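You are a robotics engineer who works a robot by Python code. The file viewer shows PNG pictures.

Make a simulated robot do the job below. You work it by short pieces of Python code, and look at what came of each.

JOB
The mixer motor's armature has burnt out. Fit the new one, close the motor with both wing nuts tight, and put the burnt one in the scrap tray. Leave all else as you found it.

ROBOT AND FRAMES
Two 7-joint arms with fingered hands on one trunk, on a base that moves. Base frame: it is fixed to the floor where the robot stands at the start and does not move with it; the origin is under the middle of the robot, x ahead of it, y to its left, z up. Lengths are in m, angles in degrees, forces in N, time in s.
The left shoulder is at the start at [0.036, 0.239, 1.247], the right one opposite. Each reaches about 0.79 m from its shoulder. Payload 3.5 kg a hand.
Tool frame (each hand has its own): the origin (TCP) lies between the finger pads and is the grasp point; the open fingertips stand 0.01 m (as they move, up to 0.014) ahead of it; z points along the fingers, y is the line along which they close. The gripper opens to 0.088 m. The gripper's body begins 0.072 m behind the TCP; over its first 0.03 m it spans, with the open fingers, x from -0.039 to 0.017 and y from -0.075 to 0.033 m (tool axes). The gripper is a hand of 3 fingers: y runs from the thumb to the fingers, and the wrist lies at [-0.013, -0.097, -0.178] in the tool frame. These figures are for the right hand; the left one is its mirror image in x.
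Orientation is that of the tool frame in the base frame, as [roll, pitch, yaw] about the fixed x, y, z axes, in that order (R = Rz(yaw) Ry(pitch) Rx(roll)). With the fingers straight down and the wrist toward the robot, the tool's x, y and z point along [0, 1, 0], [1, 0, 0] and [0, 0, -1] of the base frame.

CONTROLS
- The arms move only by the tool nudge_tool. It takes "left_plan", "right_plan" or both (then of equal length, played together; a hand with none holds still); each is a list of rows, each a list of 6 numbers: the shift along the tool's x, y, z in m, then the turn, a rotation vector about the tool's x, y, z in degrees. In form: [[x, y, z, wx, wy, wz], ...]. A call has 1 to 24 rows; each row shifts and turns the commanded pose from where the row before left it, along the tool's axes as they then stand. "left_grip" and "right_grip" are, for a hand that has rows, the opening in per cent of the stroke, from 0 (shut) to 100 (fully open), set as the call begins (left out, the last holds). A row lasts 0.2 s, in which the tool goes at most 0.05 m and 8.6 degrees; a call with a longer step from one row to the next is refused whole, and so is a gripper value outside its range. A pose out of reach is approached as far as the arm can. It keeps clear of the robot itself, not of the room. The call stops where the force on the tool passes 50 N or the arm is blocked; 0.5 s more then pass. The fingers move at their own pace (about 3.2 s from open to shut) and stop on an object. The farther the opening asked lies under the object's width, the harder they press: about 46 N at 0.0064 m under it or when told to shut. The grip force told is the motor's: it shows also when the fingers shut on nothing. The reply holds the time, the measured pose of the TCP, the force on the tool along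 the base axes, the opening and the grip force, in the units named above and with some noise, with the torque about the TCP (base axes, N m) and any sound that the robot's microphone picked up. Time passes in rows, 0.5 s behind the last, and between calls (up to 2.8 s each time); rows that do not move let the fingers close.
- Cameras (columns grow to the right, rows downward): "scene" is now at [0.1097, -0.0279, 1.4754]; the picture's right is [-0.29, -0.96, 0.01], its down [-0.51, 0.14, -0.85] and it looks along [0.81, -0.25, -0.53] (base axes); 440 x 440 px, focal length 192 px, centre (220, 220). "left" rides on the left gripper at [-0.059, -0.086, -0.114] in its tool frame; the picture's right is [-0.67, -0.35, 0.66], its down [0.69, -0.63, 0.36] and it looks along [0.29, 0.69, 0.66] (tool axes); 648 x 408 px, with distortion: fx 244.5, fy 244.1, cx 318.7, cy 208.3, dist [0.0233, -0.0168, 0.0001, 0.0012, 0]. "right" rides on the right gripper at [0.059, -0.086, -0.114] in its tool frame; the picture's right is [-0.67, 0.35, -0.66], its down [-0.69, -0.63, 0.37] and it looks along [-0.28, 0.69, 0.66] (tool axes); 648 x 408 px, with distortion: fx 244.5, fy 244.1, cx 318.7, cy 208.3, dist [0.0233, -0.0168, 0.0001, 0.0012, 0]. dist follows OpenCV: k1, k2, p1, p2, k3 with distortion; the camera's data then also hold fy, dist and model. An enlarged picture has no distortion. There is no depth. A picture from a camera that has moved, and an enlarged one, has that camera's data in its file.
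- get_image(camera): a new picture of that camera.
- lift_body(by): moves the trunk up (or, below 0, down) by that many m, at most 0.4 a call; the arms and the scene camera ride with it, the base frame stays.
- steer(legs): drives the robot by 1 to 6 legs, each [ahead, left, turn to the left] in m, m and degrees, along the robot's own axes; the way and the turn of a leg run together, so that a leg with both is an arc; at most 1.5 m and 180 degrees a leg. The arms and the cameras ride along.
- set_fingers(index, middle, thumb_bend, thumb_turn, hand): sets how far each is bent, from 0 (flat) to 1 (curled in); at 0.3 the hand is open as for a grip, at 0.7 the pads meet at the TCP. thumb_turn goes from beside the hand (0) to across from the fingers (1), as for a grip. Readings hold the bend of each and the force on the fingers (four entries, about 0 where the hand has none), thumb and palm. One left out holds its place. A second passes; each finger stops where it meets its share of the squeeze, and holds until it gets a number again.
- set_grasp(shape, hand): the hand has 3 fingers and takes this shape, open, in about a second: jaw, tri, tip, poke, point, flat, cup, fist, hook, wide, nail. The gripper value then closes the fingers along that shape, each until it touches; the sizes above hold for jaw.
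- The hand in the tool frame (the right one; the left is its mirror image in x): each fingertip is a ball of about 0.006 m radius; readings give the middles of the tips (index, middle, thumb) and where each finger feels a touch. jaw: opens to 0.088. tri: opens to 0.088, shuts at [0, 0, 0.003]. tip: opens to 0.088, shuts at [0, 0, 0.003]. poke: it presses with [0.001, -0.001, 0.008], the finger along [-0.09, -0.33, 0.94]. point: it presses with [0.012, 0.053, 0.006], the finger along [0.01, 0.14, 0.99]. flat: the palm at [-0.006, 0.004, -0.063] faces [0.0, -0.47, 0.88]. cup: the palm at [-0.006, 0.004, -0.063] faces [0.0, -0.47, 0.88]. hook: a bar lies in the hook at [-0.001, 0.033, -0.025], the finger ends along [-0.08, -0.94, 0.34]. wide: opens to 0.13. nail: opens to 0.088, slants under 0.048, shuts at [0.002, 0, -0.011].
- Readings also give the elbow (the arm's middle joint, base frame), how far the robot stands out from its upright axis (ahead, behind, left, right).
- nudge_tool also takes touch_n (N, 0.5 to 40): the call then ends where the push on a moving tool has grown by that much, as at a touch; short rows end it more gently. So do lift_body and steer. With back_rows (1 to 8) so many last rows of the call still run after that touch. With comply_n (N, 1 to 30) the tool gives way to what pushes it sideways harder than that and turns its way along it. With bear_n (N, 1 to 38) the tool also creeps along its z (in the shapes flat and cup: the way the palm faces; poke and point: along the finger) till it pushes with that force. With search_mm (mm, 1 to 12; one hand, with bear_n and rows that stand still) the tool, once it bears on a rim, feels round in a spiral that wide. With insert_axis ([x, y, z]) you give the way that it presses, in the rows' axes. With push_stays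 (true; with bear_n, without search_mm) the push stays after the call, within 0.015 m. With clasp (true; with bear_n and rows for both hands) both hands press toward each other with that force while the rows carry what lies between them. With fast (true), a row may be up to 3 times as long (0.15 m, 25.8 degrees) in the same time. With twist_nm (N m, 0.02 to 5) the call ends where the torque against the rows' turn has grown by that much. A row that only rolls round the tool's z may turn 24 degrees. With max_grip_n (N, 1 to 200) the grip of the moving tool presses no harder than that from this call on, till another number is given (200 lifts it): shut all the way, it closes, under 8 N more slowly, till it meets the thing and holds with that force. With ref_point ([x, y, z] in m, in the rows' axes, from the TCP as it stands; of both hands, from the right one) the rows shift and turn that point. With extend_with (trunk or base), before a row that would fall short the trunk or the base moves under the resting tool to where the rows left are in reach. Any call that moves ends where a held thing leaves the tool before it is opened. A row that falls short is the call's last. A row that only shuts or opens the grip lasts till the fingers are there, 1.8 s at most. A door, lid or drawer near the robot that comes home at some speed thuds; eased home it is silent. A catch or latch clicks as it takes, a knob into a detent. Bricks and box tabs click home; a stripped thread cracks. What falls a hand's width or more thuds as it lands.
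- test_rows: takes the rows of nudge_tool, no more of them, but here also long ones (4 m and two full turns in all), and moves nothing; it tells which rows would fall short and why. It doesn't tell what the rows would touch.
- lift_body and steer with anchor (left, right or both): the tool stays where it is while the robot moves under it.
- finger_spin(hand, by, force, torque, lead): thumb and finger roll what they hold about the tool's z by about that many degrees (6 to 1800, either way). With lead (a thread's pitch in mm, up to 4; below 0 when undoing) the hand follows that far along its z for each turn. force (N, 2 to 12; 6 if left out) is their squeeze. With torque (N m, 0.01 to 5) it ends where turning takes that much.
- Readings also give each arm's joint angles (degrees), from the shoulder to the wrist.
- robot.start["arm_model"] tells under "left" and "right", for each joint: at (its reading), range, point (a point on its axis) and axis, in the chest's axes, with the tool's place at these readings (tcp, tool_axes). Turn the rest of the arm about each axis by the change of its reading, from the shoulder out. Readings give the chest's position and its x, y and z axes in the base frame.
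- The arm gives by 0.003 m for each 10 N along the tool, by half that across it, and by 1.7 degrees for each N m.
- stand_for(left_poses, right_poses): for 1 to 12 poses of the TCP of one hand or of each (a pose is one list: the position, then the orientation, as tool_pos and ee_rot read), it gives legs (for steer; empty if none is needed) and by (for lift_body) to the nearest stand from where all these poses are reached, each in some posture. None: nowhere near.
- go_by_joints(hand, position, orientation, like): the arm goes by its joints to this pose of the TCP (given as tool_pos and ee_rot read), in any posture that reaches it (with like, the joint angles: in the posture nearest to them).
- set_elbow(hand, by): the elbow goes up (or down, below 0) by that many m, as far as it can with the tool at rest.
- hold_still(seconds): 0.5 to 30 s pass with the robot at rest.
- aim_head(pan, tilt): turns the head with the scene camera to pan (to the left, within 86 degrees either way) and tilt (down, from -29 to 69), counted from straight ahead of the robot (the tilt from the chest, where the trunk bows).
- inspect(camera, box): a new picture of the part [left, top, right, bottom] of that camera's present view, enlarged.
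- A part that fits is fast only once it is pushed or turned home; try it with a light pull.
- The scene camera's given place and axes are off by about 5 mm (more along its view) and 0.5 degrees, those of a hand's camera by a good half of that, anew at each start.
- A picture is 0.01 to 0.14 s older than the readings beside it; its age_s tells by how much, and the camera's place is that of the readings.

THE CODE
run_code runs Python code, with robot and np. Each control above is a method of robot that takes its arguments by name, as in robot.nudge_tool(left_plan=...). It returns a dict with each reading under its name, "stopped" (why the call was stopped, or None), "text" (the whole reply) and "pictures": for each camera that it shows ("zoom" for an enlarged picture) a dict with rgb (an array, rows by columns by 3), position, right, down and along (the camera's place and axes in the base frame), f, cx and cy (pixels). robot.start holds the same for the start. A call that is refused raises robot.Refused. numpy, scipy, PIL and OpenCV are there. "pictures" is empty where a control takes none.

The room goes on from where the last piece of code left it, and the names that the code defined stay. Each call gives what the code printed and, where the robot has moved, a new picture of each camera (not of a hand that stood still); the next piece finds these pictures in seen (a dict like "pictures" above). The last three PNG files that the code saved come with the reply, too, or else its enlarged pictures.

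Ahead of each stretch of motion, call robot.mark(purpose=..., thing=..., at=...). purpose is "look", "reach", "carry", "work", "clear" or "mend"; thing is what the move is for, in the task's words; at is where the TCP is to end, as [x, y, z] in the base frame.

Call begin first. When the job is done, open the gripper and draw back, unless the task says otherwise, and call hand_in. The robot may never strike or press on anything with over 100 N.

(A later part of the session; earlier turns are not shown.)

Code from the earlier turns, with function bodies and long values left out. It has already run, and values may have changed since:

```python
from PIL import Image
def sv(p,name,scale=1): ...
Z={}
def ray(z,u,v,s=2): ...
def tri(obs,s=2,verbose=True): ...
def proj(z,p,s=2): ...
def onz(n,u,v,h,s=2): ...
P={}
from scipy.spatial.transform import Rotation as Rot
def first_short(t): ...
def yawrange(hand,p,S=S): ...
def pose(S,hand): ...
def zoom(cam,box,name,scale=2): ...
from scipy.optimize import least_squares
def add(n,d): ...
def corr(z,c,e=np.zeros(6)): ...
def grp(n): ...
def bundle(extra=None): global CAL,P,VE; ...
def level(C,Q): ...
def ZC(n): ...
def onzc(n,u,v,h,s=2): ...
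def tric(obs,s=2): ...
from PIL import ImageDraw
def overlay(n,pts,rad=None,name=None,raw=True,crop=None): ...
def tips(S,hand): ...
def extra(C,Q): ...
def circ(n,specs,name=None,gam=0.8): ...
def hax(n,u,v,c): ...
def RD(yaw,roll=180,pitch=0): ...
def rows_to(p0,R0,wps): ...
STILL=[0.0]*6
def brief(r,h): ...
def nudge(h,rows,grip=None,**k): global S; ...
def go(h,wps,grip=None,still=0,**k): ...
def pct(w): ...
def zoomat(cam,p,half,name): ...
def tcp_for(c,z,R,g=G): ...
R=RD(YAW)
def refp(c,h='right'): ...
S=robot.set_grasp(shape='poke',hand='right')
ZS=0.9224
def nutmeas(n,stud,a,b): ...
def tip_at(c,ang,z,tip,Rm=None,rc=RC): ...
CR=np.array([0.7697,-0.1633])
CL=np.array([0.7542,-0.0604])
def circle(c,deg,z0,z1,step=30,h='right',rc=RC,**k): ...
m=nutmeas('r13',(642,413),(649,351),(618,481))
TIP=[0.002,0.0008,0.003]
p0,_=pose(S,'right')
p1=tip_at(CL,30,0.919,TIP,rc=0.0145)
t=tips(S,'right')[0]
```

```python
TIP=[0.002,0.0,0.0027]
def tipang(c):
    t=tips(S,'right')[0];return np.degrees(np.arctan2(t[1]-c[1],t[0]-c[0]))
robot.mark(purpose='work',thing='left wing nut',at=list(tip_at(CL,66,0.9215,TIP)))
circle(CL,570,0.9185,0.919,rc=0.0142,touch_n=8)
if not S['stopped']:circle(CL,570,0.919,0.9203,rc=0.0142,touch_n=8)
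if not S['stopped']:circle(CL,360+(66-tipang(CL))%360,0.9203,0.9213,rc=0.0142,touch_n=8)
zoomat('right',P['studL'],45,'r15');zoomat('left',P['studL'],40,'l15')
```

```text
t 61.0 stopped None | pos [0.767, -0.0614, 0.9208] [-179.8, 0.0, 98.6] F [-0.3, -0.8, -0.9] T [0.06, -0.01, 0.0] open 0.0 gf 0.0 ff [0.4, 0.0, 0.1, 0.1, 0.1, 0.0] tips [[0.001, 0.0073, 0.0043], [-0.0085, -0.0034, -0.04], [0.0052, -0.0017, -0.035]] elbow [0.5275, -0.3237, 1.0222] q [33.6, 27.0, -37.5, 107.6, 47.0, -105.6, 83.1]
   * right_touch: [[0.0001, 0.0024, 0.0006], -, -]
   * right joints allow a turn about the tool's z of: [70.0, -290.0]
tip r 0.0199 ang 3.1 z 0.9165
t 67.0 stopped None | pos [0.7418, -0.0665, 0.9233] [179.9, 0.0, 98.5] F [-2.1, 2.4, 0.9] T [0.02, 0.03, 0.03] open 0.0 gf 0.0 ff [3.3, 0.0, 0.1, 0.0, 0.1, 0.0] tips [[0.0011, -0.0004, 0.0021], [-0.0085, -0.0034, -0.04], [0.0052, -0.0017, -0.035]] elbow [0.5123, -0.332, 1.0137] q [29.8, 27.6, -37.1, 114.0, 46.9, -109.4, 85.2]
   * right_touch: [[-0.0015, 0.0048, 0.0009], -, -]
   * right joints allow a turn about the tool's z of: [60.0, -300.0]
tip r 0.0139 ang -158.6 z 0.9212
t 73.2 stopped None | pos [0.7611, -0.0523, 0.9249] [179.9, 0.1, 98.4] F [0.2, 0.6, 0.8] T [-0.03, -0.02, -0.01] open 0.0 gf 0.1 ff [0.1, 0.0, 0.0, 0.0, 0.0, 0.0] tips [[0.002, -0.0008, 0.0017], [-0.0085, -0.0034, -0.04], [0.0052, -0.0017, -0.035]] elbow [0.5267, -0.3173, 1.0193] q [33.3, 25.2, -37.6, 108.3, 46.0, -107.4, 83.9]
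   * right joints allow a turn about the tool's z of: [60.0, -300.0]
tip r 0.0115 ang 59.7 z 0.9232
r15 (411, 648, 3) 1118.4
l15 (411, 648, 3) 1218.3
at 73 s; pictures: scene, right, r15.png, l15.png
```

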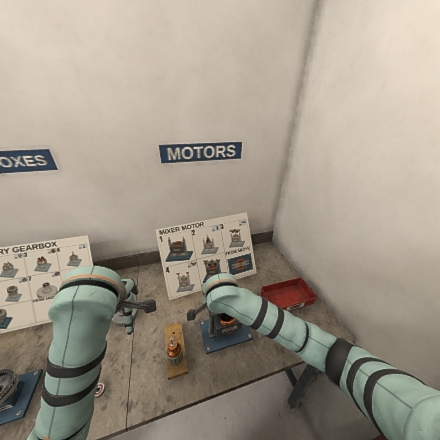

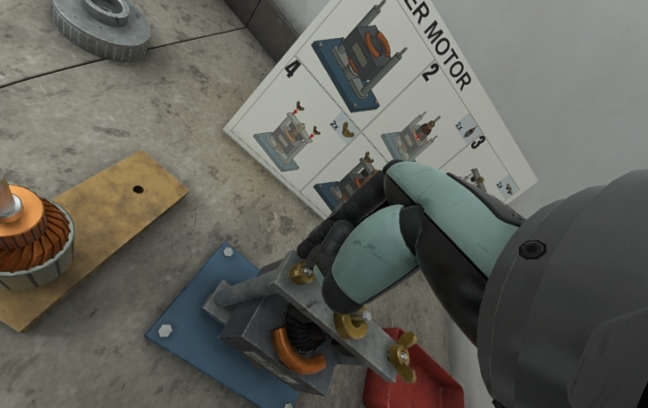

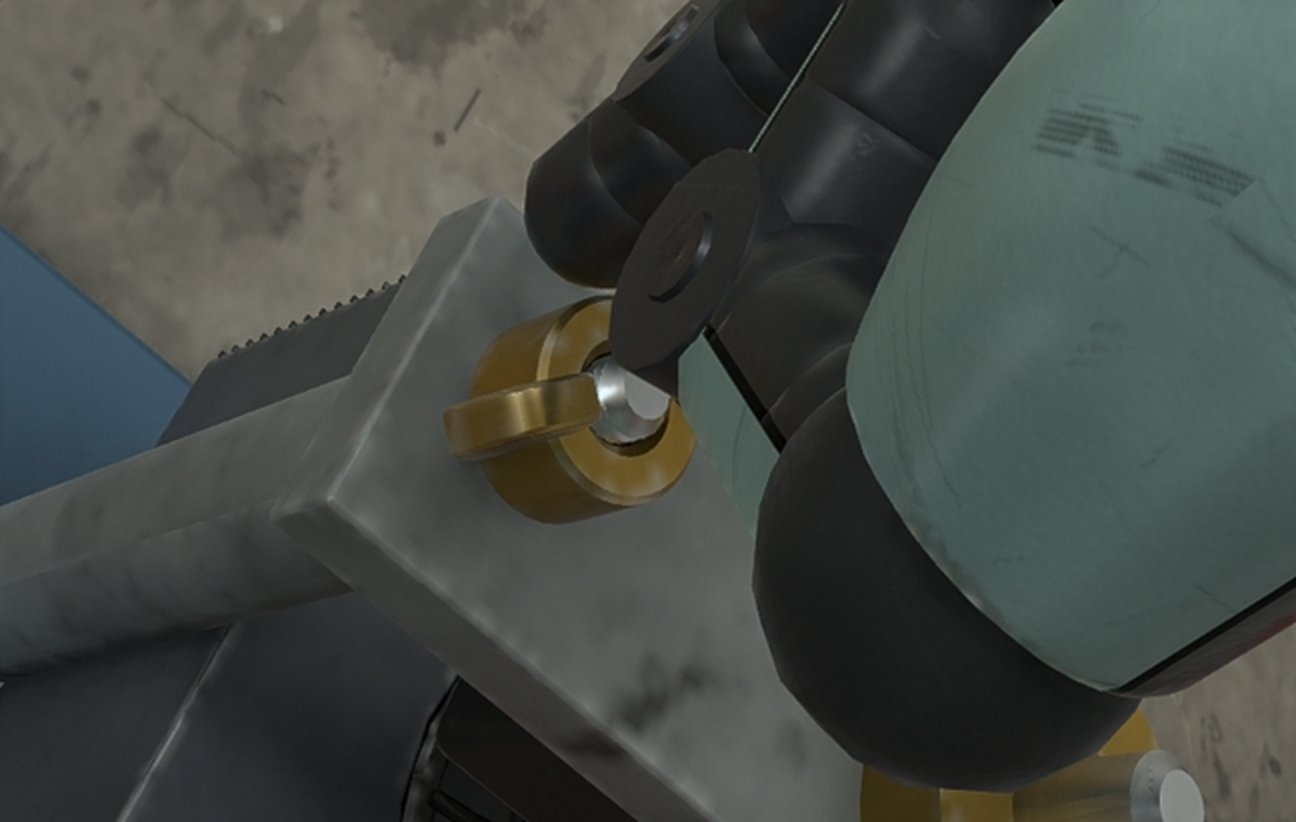

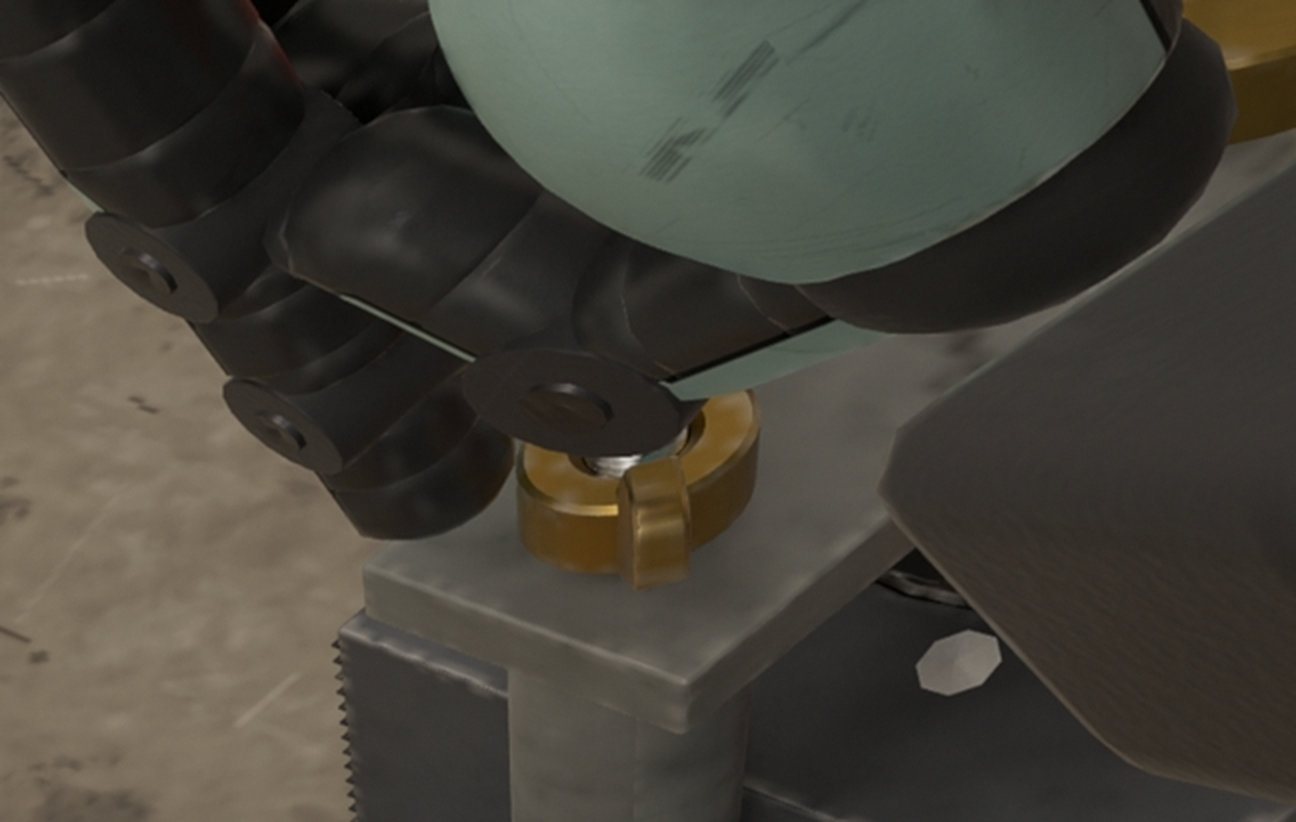

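```python
c=onzc('r15',647,398,ZS);print(c,hax('r15',620,402,c))
CMD={h:pose(S,h) for h in('left','right')}
CMD['right']=(CMD['right'][0]+[0.001,0,-0.0003],R)
def advance(p,Rm,rows,ref=None):
    ref=np.zeros(3) if ref is None else np.array(ref)
    for r_ in rows:
        q=p+Rm@ref+Rm@np.array(r_[:3]);Rm=Rm@Rot.from_rotvec(np.radians(r_[3:])).as_matrix();p=q-Rm@ref
    return p,Rm
def upd(h,rows,k):
    p,Rm=advance(*CMD[h],rows,k.get('ref_point'));pm,Rs=pose(S,h)
    pm=pm-np.array(S[h+'_force'])*[0.00015,0.00015,0.0003]
    print('   dev mm',np.round(1000*(pm-p),1),'deg',np.round(np.degrees(Rot.from_matrix(Rm.T@Rs).as_rotvec()),1))
    w=1.0 if (S['stopped'] or 'bear_n' in k or 'comply_n' in k or np.linalg.norm(pm-p)>0.006) else 0.3
    CMD[h]=(p+w*(pm-p),Rm@Rot.from_rotvec(w*Rot.from_matrix(Rm.T@Rs).as_rotvec()).as_matrix())
def nudge(h,rows,grip=None,**k):
    global S
    a={h+'_plan':rows}
    if grip is not None:a[h+'_grip']=grip
    S=robot.nudge_tool(**a,**k);brief(S,h);upd(h,rows,k);return S
def go(h,wps,grip=None,still=0,pre=0,**k):
    p,Rm=CMD[h];return nudge(h,[STILL]*pre+rows_to(p,Rm,wps)+[STILL]*still,grip,**k)
TIP=[0.002,0.0008,0.0027]
robot.mark(purpose='work',thing='left wing nut',at=list(tip_at(CL,0,0.9215,TIP)))
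circle(CL,660,0.9205,0.922,rc=0.013,touch_n=8)
zoomat('right',P['studL'],45,'r15')
```

```text
[ 0.7558 -0.0603  0.9224] (np.float64(0.9196), array([0.0002, 0.0002]))
t 79.7 stopped None | pos [0.7657, -0.0632, 0.9244] [-180.0, 0.1, 98.4] F [1.2, -1.7, -0.1] T [0.0, -0.01, 0.01] open 0.0 gf 0.0 ff [2.2, 0.0, 0.1, 0.0, 0.0, 0.0] tips [[0.0005, 0.006, 0.0039], [-0.0085, -0.0034, -0.04], [0.0052, -0.0017, -0.035]] elbow [0.5284, -0.3239, 1.0192] q [33.1, 27.1, -37.0, 108.7, 46.9, -106.3, 83.1]
   * right_touch: [[0.0056, 0.0041, -0.0001], -, -]
   * right joints allow a turn about the tool's z of: [70.0, -300.0]
   dev mm [-1.2 -0.4 -0.3] deg [ 0.  -0.1  0.2]
tip r 0.0174 ang -4.7 z 0.9205
r15 (411, 648, 3) 1117.2
at 80 s; pictures: scene, right, r15.png
```

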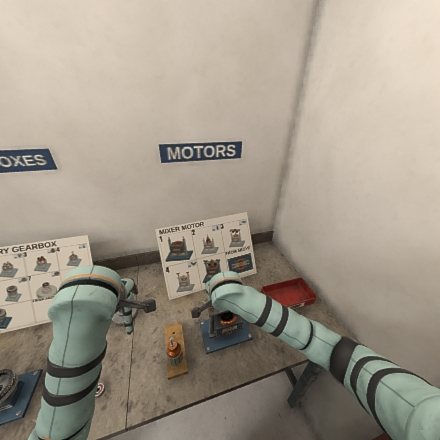

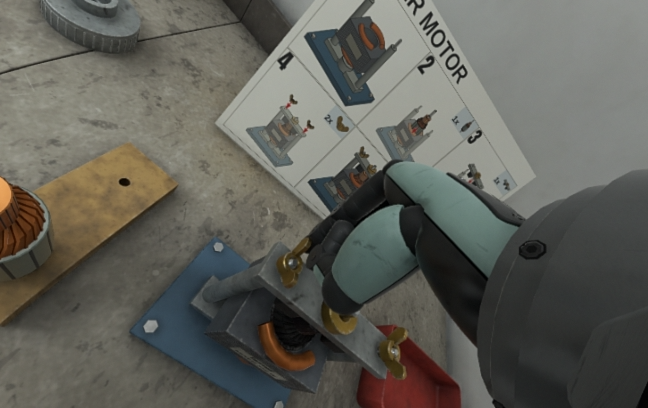

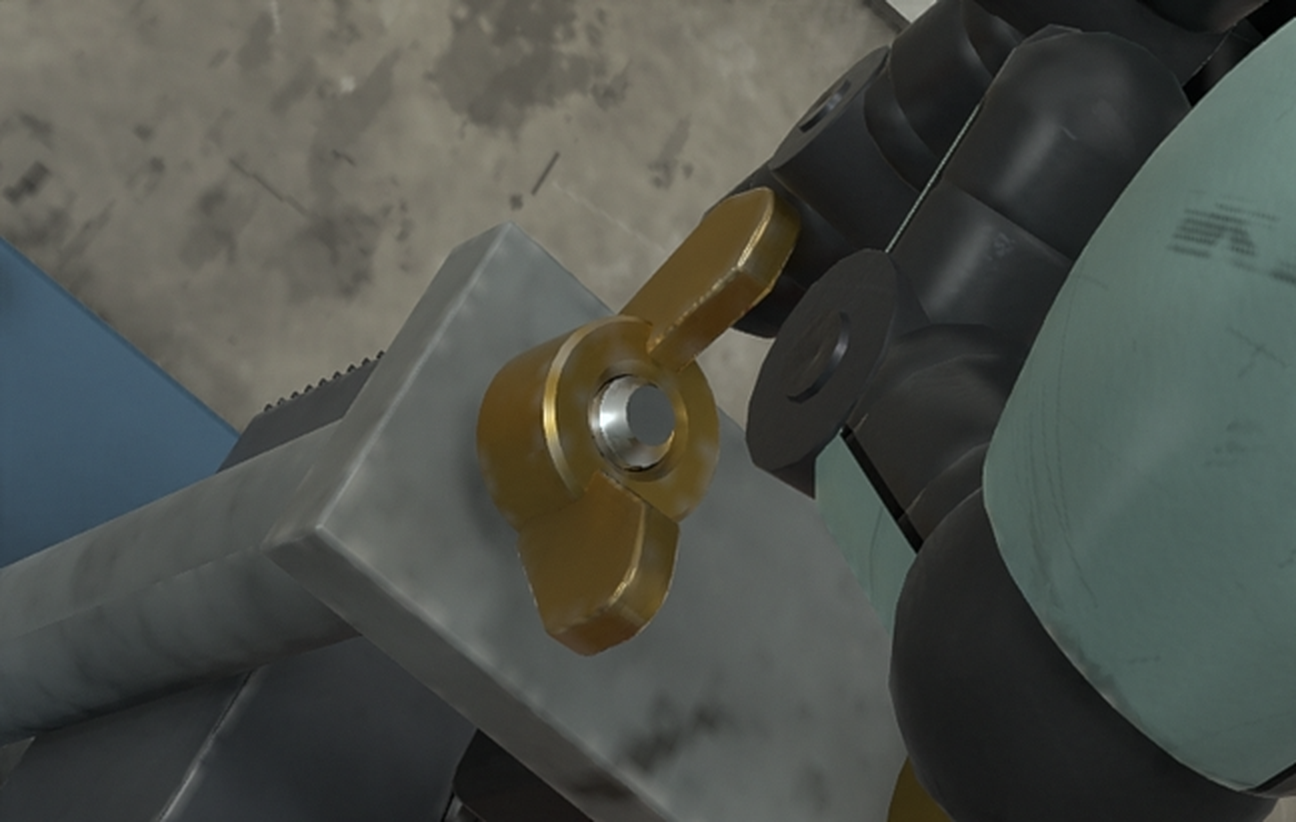

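```python
print(nutmeas('r15',(651,414),(664,364),(617,482)))
circle(CL,430,0.9222,0.9228,rc=0.0125,touch_n=8)
zoomat('right',P['studL'],45,'r16')
```

```text
(array([ 0.7552, -0.0608,  0.9224]), np.float64(0.921), array([-0.0001, -0.0003]), np.float64(14.694094794608525))
t 83.8 stopped None | pos [0.7586, -0.0506, 0.9251] [179.9, 0.1, 98.4] F [0.0, 0.4, 1.2] T [0.0, -0.01, -0.02] open 0.0 gf 0.0 ff [0.0, 0.1, 0.0, 0.0, 0.0, 0.0] tips [[0.0028, -0.0002, 0.0032], [-0.0085, -0.0034, -0.04], [0.0052, -0.0017, -0.035]] elbow [0.5253, -0.3156, 1.0189] q [33.3, 25.3, -38.0, 109.0, 46.2, -108.2, 84.8]
   * right joints allow a turn about the tool's z of: [60.0, -300.0]
   dev mm [-0.3  0.5 -0.8] deg [-0.1 -0.1  0.2]
tip r 0.0131 ang 73.1 z 0.9219
r16 (411, 648, 3) 1119.5
at 84 s; pictures: scene, right, r16.png
```

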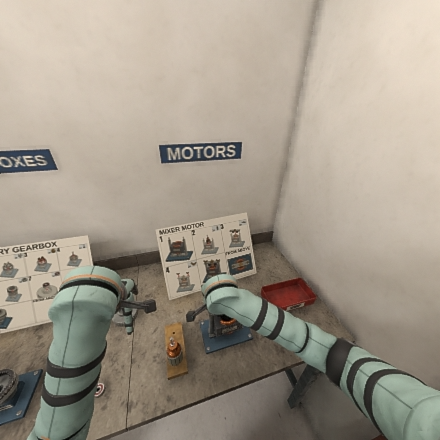

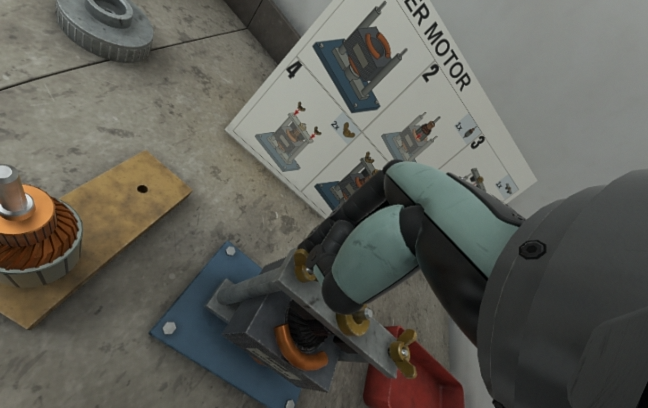

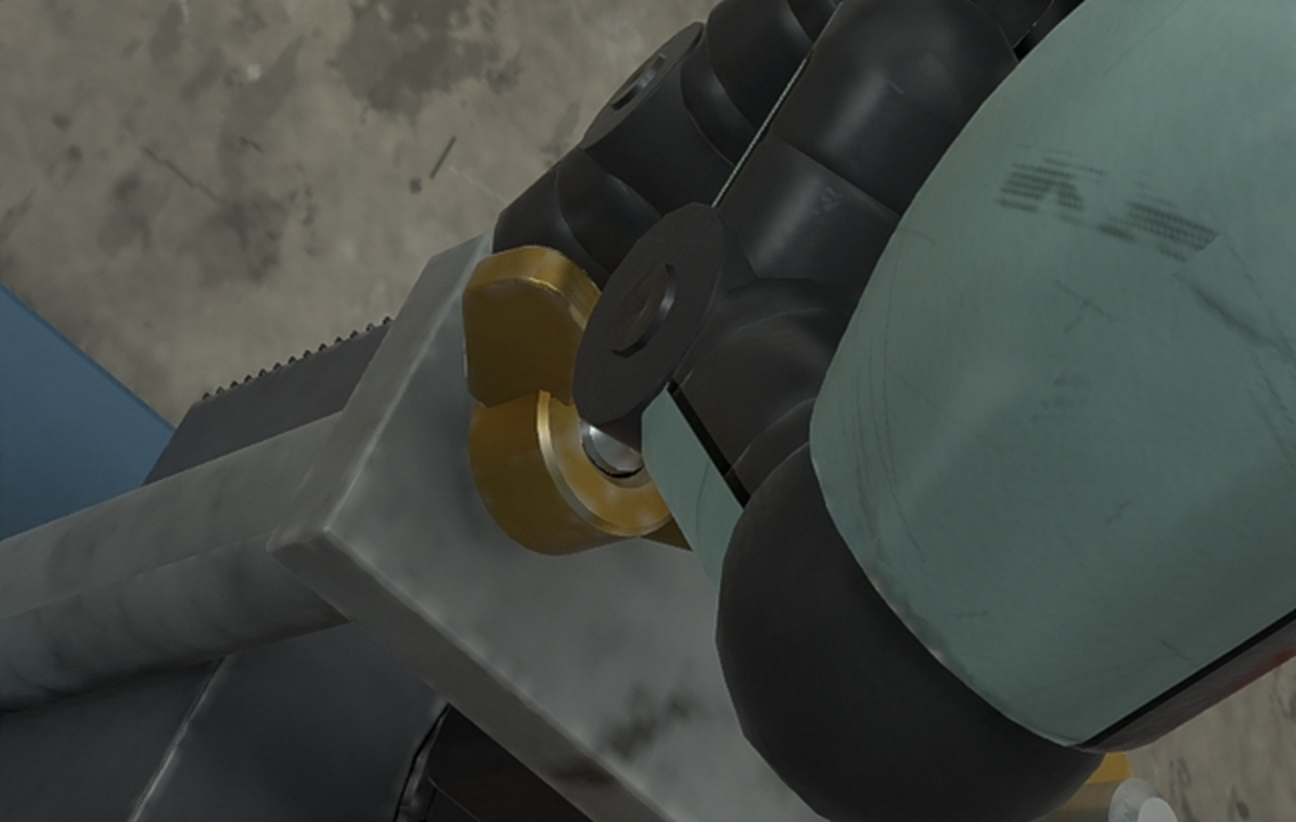

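```python
CL=np.array([0.7547,-0.0605]);CR=np.array([0.7700,-0.1633])
robot.mark(purpose='reach',thing='left wing nut',at=list(tcp_for(CL,0.9228,R)))
p0=CMD['right'][0]
go('right',[(p0+[0.002,0,0.016],R,2),(tcp_for(CL,0.952,R),R,2)])
S=robot.set_grasp(shape='jaw',hand='right');brief(S,'right')
zoomat('right',P['studL'],45,'r16')
```

```text
t 84.9 stopped None | pos [0.7541, -0.0585, 0.9513] [179.9, 0.0, 98.4] F [0.6, -0.2, 0.0] T [0.01, -0.02, 0.01] open 0.0 gf 0.0 ff [0.0, 0.0, 0.0, 0.0, 0.1, 0.0] tips [[0.0028, -0.0002, 0.0032], [-0.0085, -0.0034, -0.04], [0.0052, -0.0017, -0.035]] elbow [0.5283, -0.318, 1.0213] q [33.4, 25.5, -34.8, 113.2, 51.0, -114.7, 86.3]
   * right joints allow a turn about the tool's z of: [60.0, -300.0]
   dev mm [ 0.6  0.2 -0.7] deg [-0.1 -0.   0.2]
t 85.8 stopped None | pos [0.7531, -0.059, 0.9513] [179.9, 0.1, 98.4] F [-0.1, 0.0, -0.1] T [0.01, -0.01, -0.02] open 0.0812 gf 0.0 ff [0.0, 0.0, 0.0, 0.0, 0.0, 0.1] tips [[0.0043, 0.0471, 0.0028], [-0.0088, 0.0454, 0.0036], [0.0004, -0.0473, 0.002]] elbow [0.5299, -0.3149, 1.0196] q [33.3, 25.4, -34.8, 113.3, 51.1, -115.1, 86.4]
r16 (411, 648, 3) 1117.2
at 86 s; pictures: scene, right, r16.png
```

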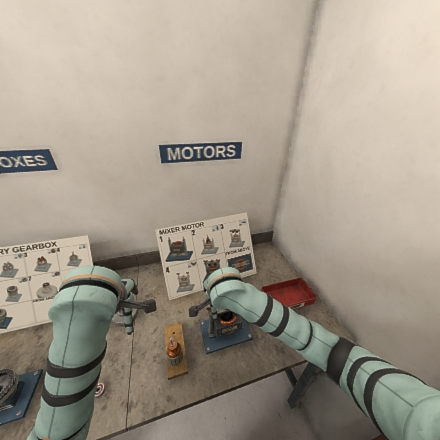

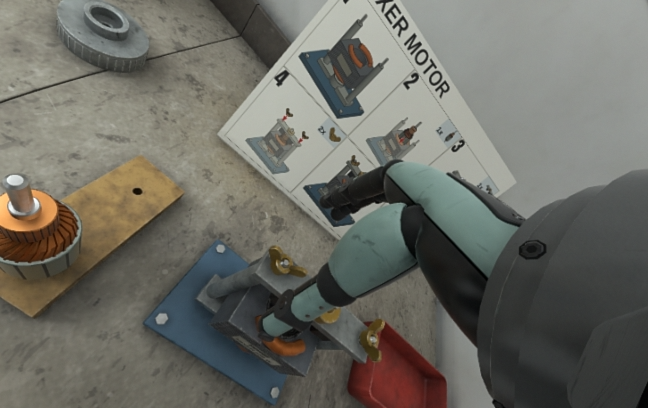

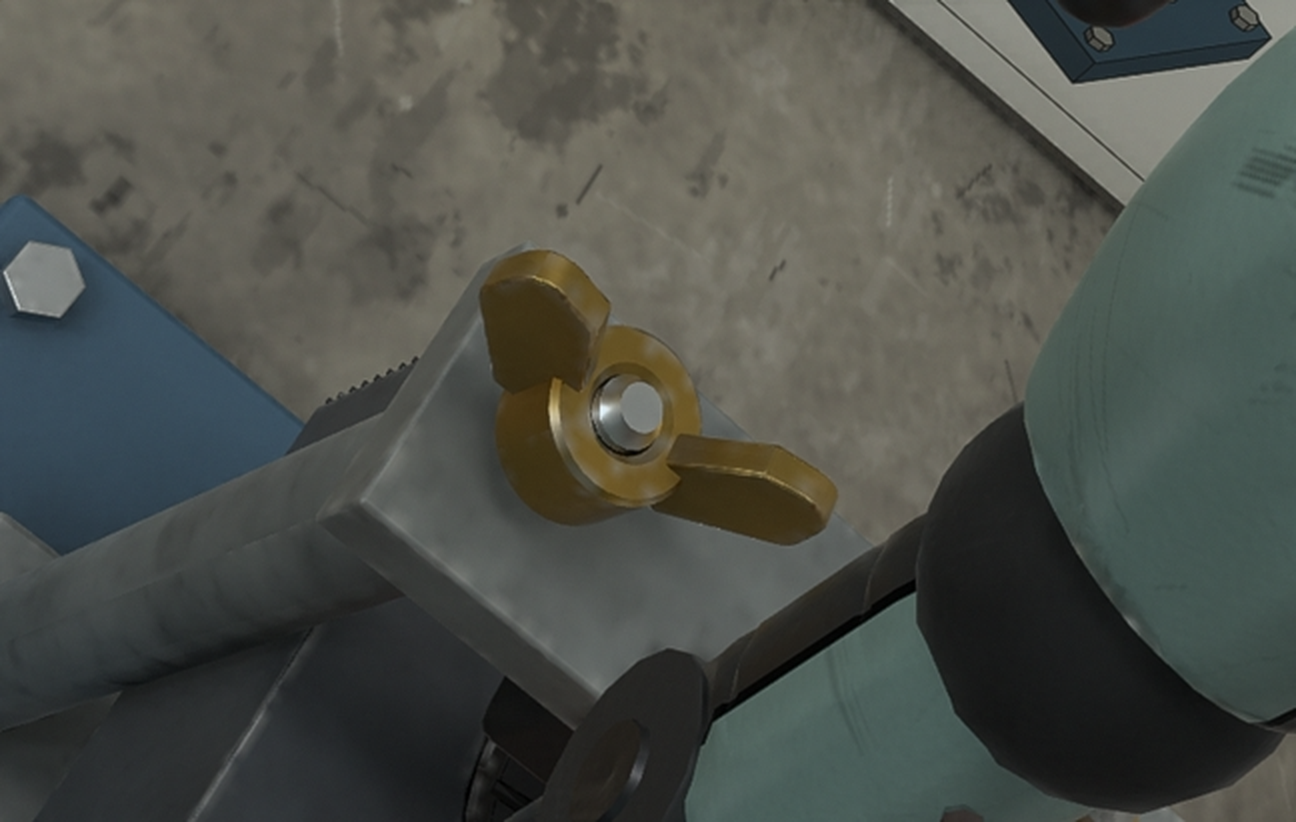

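```python
m=nutmeas('r16',(642,407),(586,377),(673,451));print(m)
G=np.array([-0.001,0.0005,0])
Rn=RD(m[3]);cn=m[0][:2]
go('right',[(tcp_for(cn,m[1]+0.0015,Rn),Rn,10)],grip=pct(0.02))
```

```text
(array([ 0.7548, -0.0599,  0.9224]), np.float64(0.9206), array([-0.0001, -0.0001]), np.float64(99.11322878165562))
t 88.4 stopped None | pos [0.7517, -0.0583, 0.9214] [180.0, 0.0, 98.9] F [0.4, 0.4, -0.5] T [0.0, -0.04, -0.01] open 0.0189 gf 0.1 ff [0.0, 0.0, 0.0, 0.0, 0.0, 0.0] tips [[0.0053, 0.0157, 0.0027], [-0.01, 0.017, 0.0028], [0.0009, -0.016, 0.0013]] elbow [0.5196, -0.3229, 1.0146] q [31.6, 26.1, -37.6, 110.3, 45.9, -107.4, 83.7]
   * right joints allow a turn about the tool's z of: [60.0, -300.0]
   dev mm [-1.9 -0.3 -0.6] deg [-0.  -0.   0.2]
at 88 s; pictures: scene, right
```

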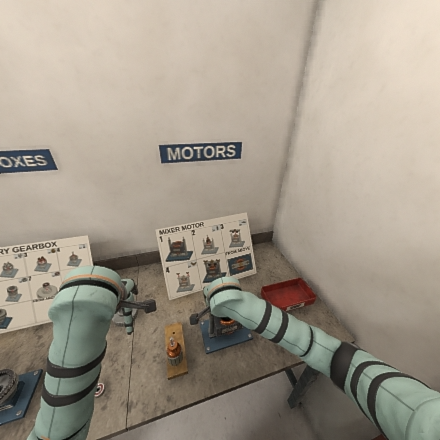

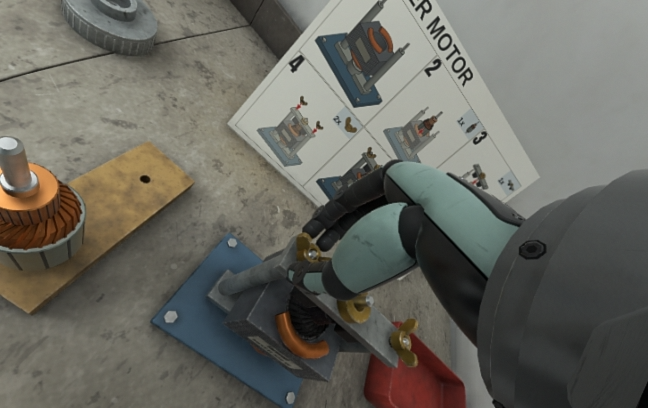

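```python
go('right',[(tcp_for(cn,0.9218,Rn)+[0.0007,0,0],Rn,1)],still=3,grip=0,max_grip_n=15)
zoomat('right',P['studL'],45,'r17');GL0=pose(S,'right')
robot.mark(purpose='carry',thing='left wing nut',at=[0.70,-0.26,0.771])
nudge('right',[[0,0,-0.002,0,0,0]]*4+[[0,0,-0.004,0,0,0]]*3,touch_n=5)
zoomat('right',pose(S,'right')[0],45,'r18')
```

```text
t 89.6 stopped None | pos [0.7545, -0.0577, 0.9217] [180.0, 0.0, 99.0] F [0.1, 1.0, 0.3] T [0.03, -0.04, -0.01] open 0.0052 gf 10.1 ff [5.9, 2.4, 0.0, 0.1, 7.3, 0.0] tips [[0.0042, 0.006, 0.0036], [-0.0091, 0.0073, 0.0033], [0.0002, -0.0124, 0.002]] elbow [0.519, -0.3228, 1.0146] q [31.7, 26.1, -37.5, 110.3, 46.0, -107.3, 83.6]
   * left_mean force: [-0.2, -0.23, -0.04]
   * right_mean force: [0.1, 0.31, 0.53]
   * right_touch: [[0.0027, 0.0031, 0.0036], [-0.0062, 0.0045, 0.0027], [-0.0001, -0.0082, 0.0033]]
   * right joints allow a turn about the tool's z of: [60.0, -300.0]
   dev mm [ 0.2  0.2 -0.2] deg [ 0.  -0.   0.1]
r17 (411, 648, 3) 1117.2
t 91.3 stopped None | pos [0.7551, -0.0585, 0.941] [180.0, 0.0, 98.9] F [0.3, 0.6, -0.8] T [0.01, -0.02, 0.01] open 0.0032 gf 12.5 ff [5.6, 6.9, 0.1, 0.0, 11.7, 0.0] tips [[0.0057, 0.001, 0.0032], [-0.0091, 0.0096, 0.0055], [0.0, -0.0084, 0.002]] elbow [0.5275, -0.32, 1.0173] q [32.8, 25.5, -35.5, 112.0, 49.3, -112.1, 84.6]
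   * right_touch: [[0.0023, -0.0023, 0.0015], [-0.007, 0.006, 0.0029], [-0.0006, -0.0058, 0.0024]]
   * right joints allow a turn about the tool's z of: [60.0, -300.0]
   dev mm [ 0.7 -0.6 -0.5] deg [ 0.  -0.   0.2]
r18 (411, 648, 3) 1117.2
at 91 s; pictures: scene, right, r17.png, r18.png
```

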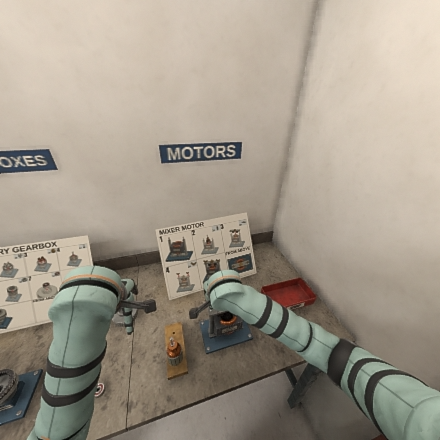

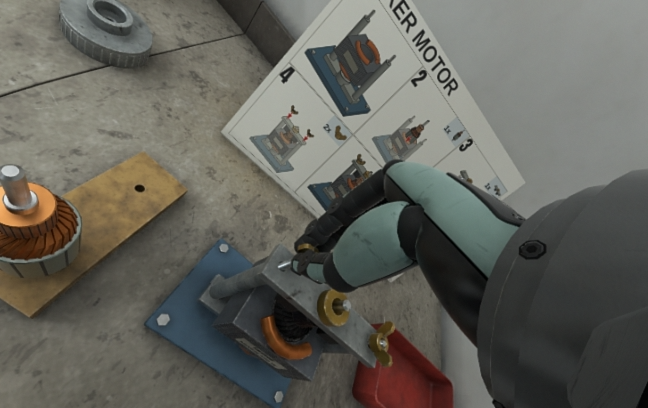

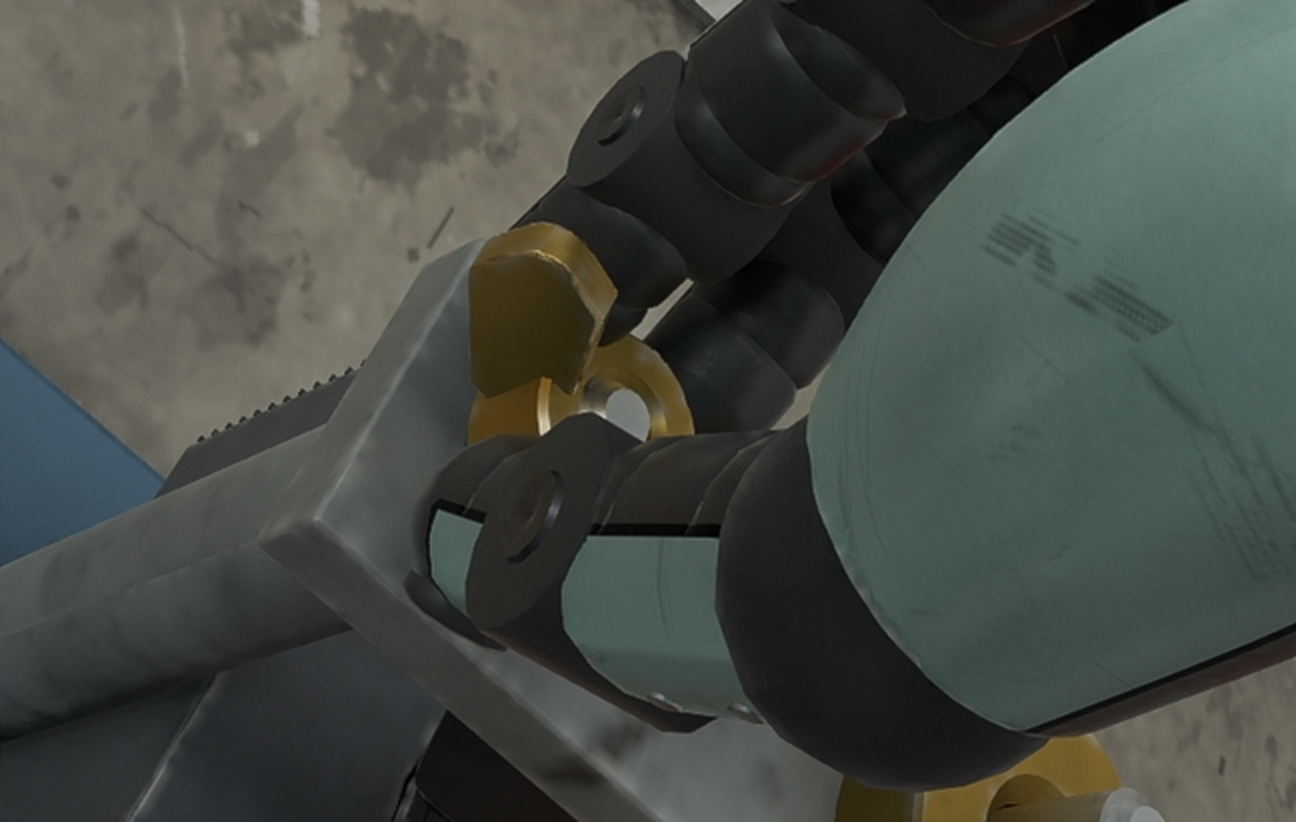

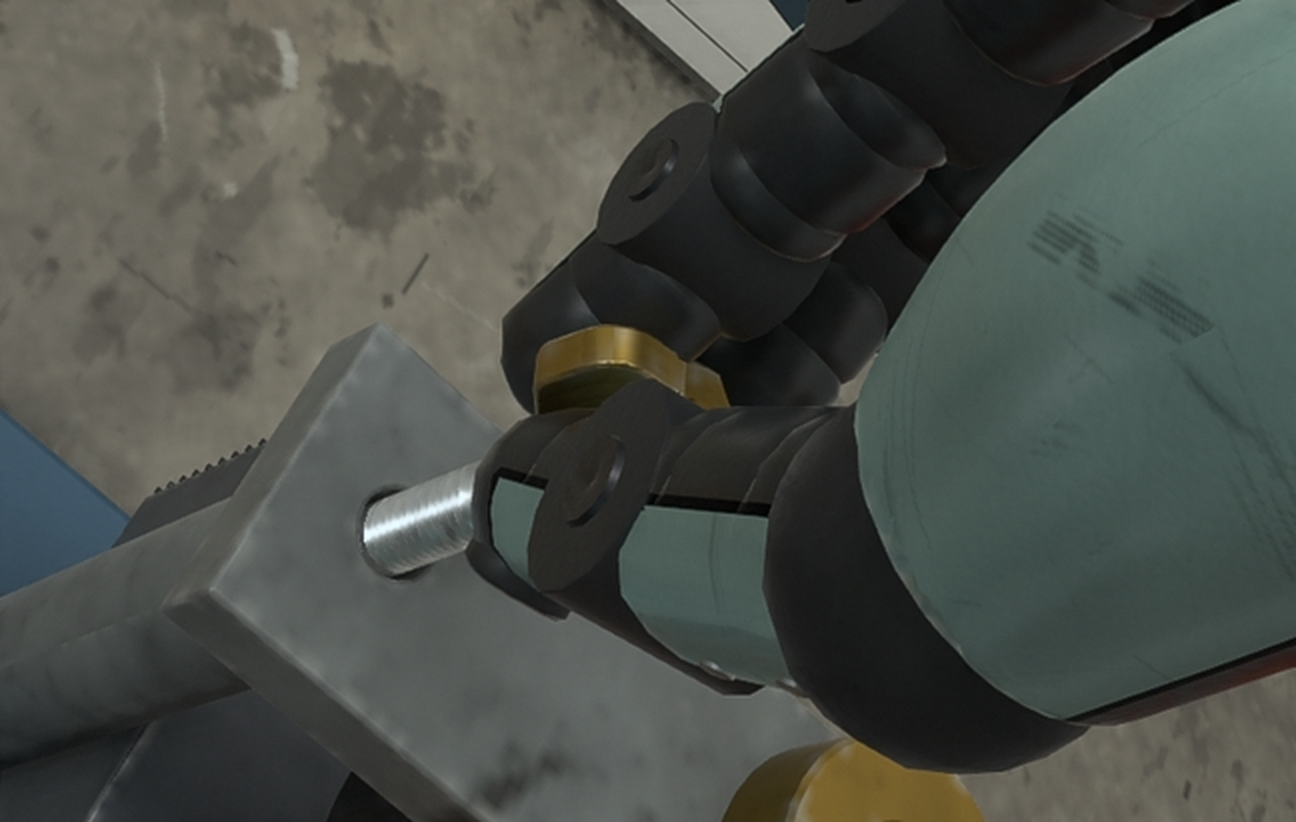

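```python
pt=pose(S,'right')[0]
zoomat('left',pt,40,'l18');zoomat('scene',pt,16,'s18');zoomat('right',pt,25,'r18')
```

```text
l18 (411, 648, 3) 1210.4
s18 (440, 440, 3) 2638.5
r18 (411, 648, 3) 2006.7
at 91 s; pictures: l18.png, s18.png, r18.png
```

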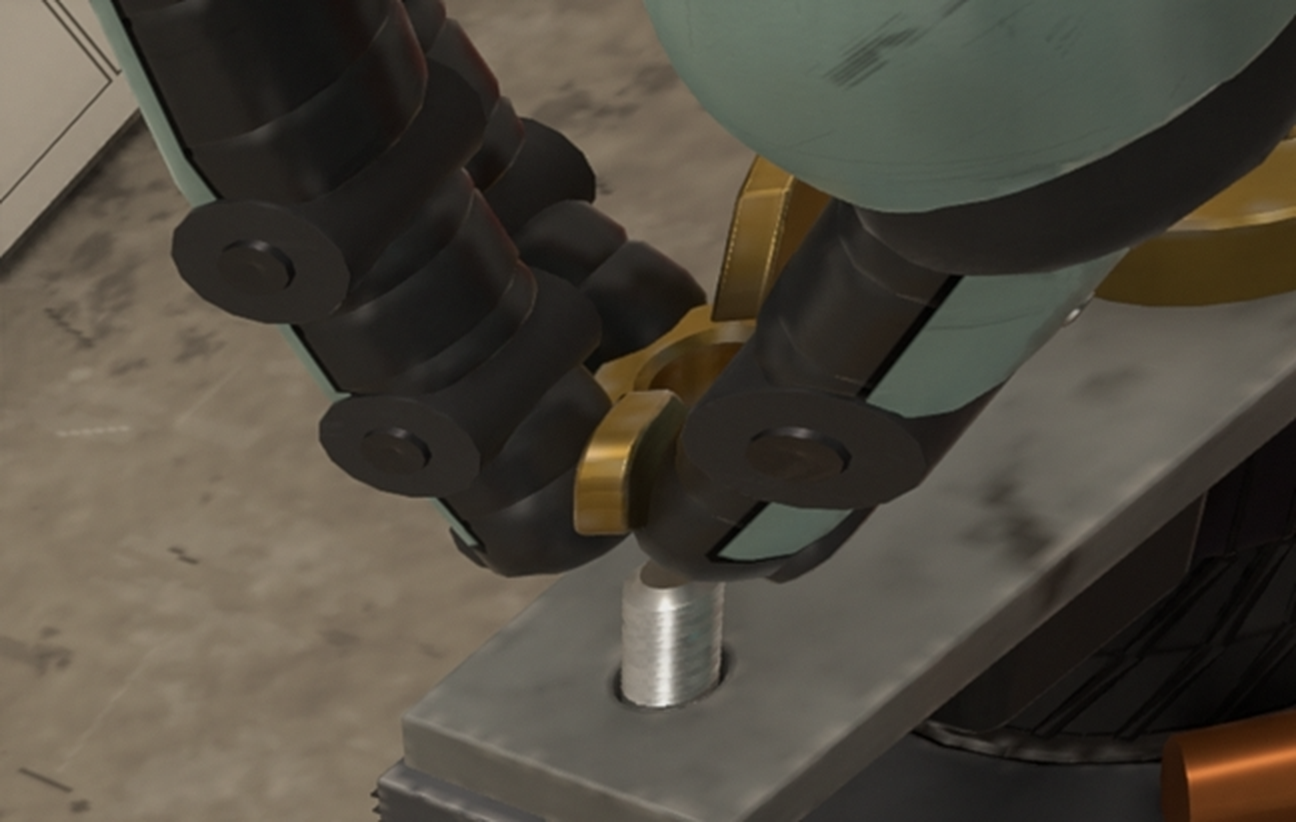

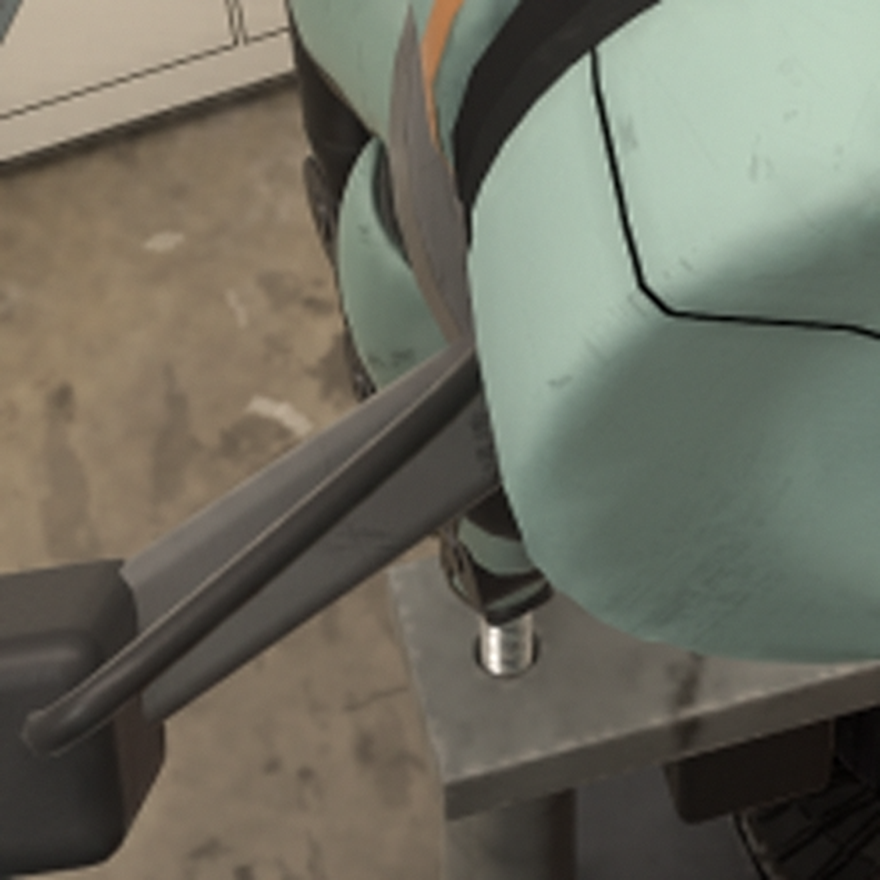

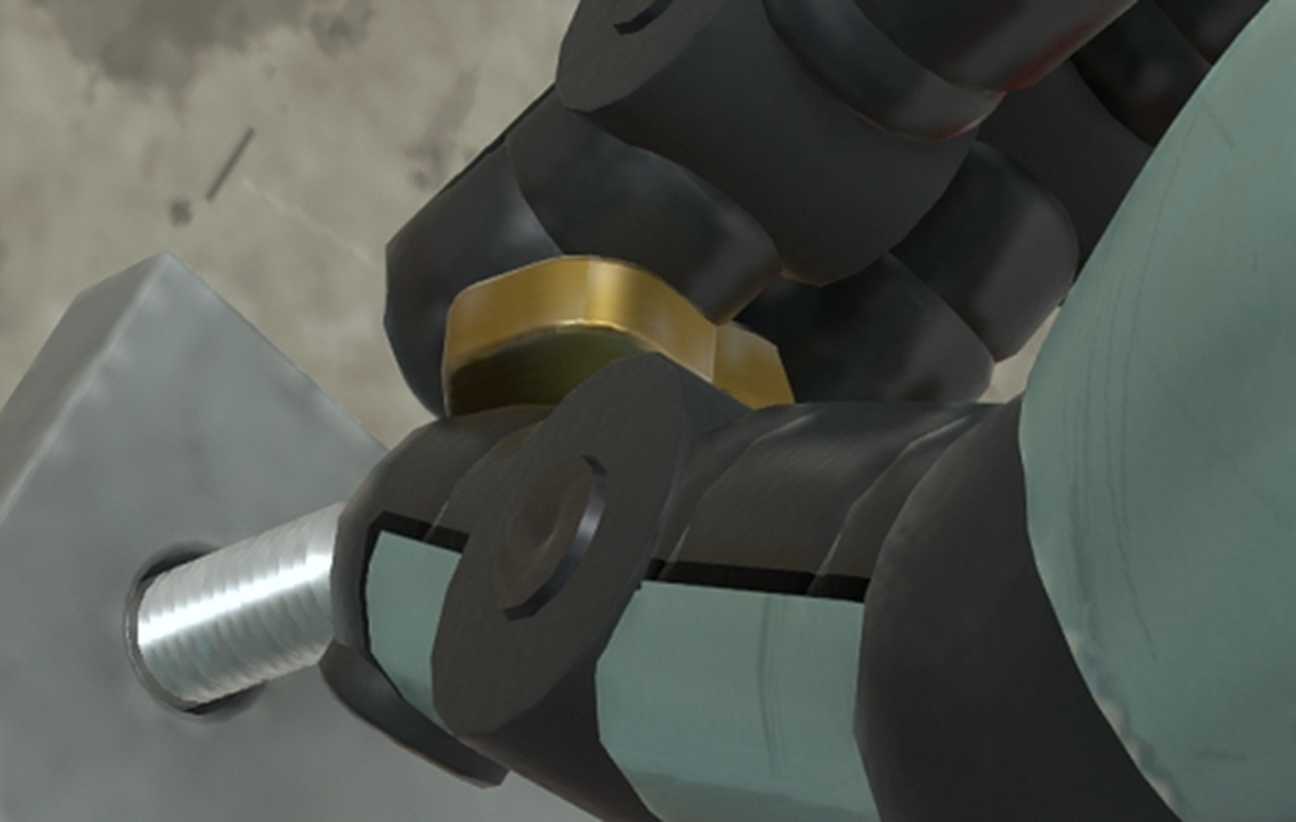

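```python
PROF=np.array([(5,0),(9.4,8.2),(13.4,9.5),(15.8,8.6),(16.9,4.4),(16.6,2),(9.2,-6.3),(7.1,-6.5)])/1000
def nutlines():
    L=[]
    for s in(1,-1):
        for t in(.0015,-.0015):L.append([[s*a,t,b] for a,b in PROF])
    for rr,h in((.0071,0),(.0071,-.0079),(.0033,0)):L.append([[rr*np.cos(t),rr*np.sin(t),h] for t in np.linspace(0,2*np.pi,40)])
    return [np.array(l) for l in L]
def drawlines(n,lines,gam=0.75):
    im=Image.fromarray(Z[n]['rgb'].astype(np.uint8));im=im.resize((im.width*2,im.height*2),Image.LANCZOS)
    im=im.point(lambda v:int(255*(v/255)**gam));d=ImageDraw.Draw(im);z=ZC(n)
    for l in lines:d.line([tuple(proj(z,p)) for p in l],fill='lime')
    im.save('n_'+n+'.png')
def drawnut(n,c,Rm):drawlines(n,[l@Rm.T+c for l in nutlines()])
def fitpose(obs,c0,yaw0,prior=0.3):
    R0=Rot.from_euler('z',yaw0,degrees=True).as_matrix();zs={o[0]:ZC(o[0]) for o in obs}
    def f(x):
        Rm=Rot.from_rotvec(x[3:]).as_matrix()@R0
        return np.concatenate([(proj(zs[n],x[:3]+Rm@(np.array(q)/1000))-uv)/4 for n,q,uv in obs]+[x[3:5]/prior,(x[:3]-c0)/0.006])
    s=least_squares(f,np.r_[c0,0,0,0],x_scale=[.001]*3+[.05]*3);Rm=Rot.from_rotvec(s.x[3:]).as_matrix()@R0
    print('c',s.x[:3],'axis',Rm[:,2],'tilt',np.degrees(np.arccos(Rm[2,2])).round(1),'yaw',np.degrees(np.arctan2(Rm[1,0],Rm[0,0])).round(1),'res',(s.fun[:2*len(obs)]*4).round(0))
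    return s.x[:3],Rm
c,Rm=fitpose([('l18',(9.4,0,8.2),(647,392)),('l18',(16.7,0,3),(602,532)),('l18',(-5,0,0),(735,320)),('l18',(-9.4,0,8.2),(765,195)),('r18',(9.4,-1.5,8.2),(716,323)),('r18',(16.7,0,3),(447,345))],pt,120)
drawnut('l18',c,Rm);drawnut('r18',c,Rm);print(pose(S,'right')[1].T@(c-pt))
```

```text
c [ 0.7548 -0.0631  0.9405] axis [ 0.1455 -0.0889  0.9854] tilt 9.8 yaw 120.0 res [ -3. -20.  -2. -34.  -0.  -1.  -3.  -7. -31.  10.  -2.  -8.]
[-0.0044 -0.001   0.0005]
at 91 s; pictures: n_l18.png, n_r18.png
```

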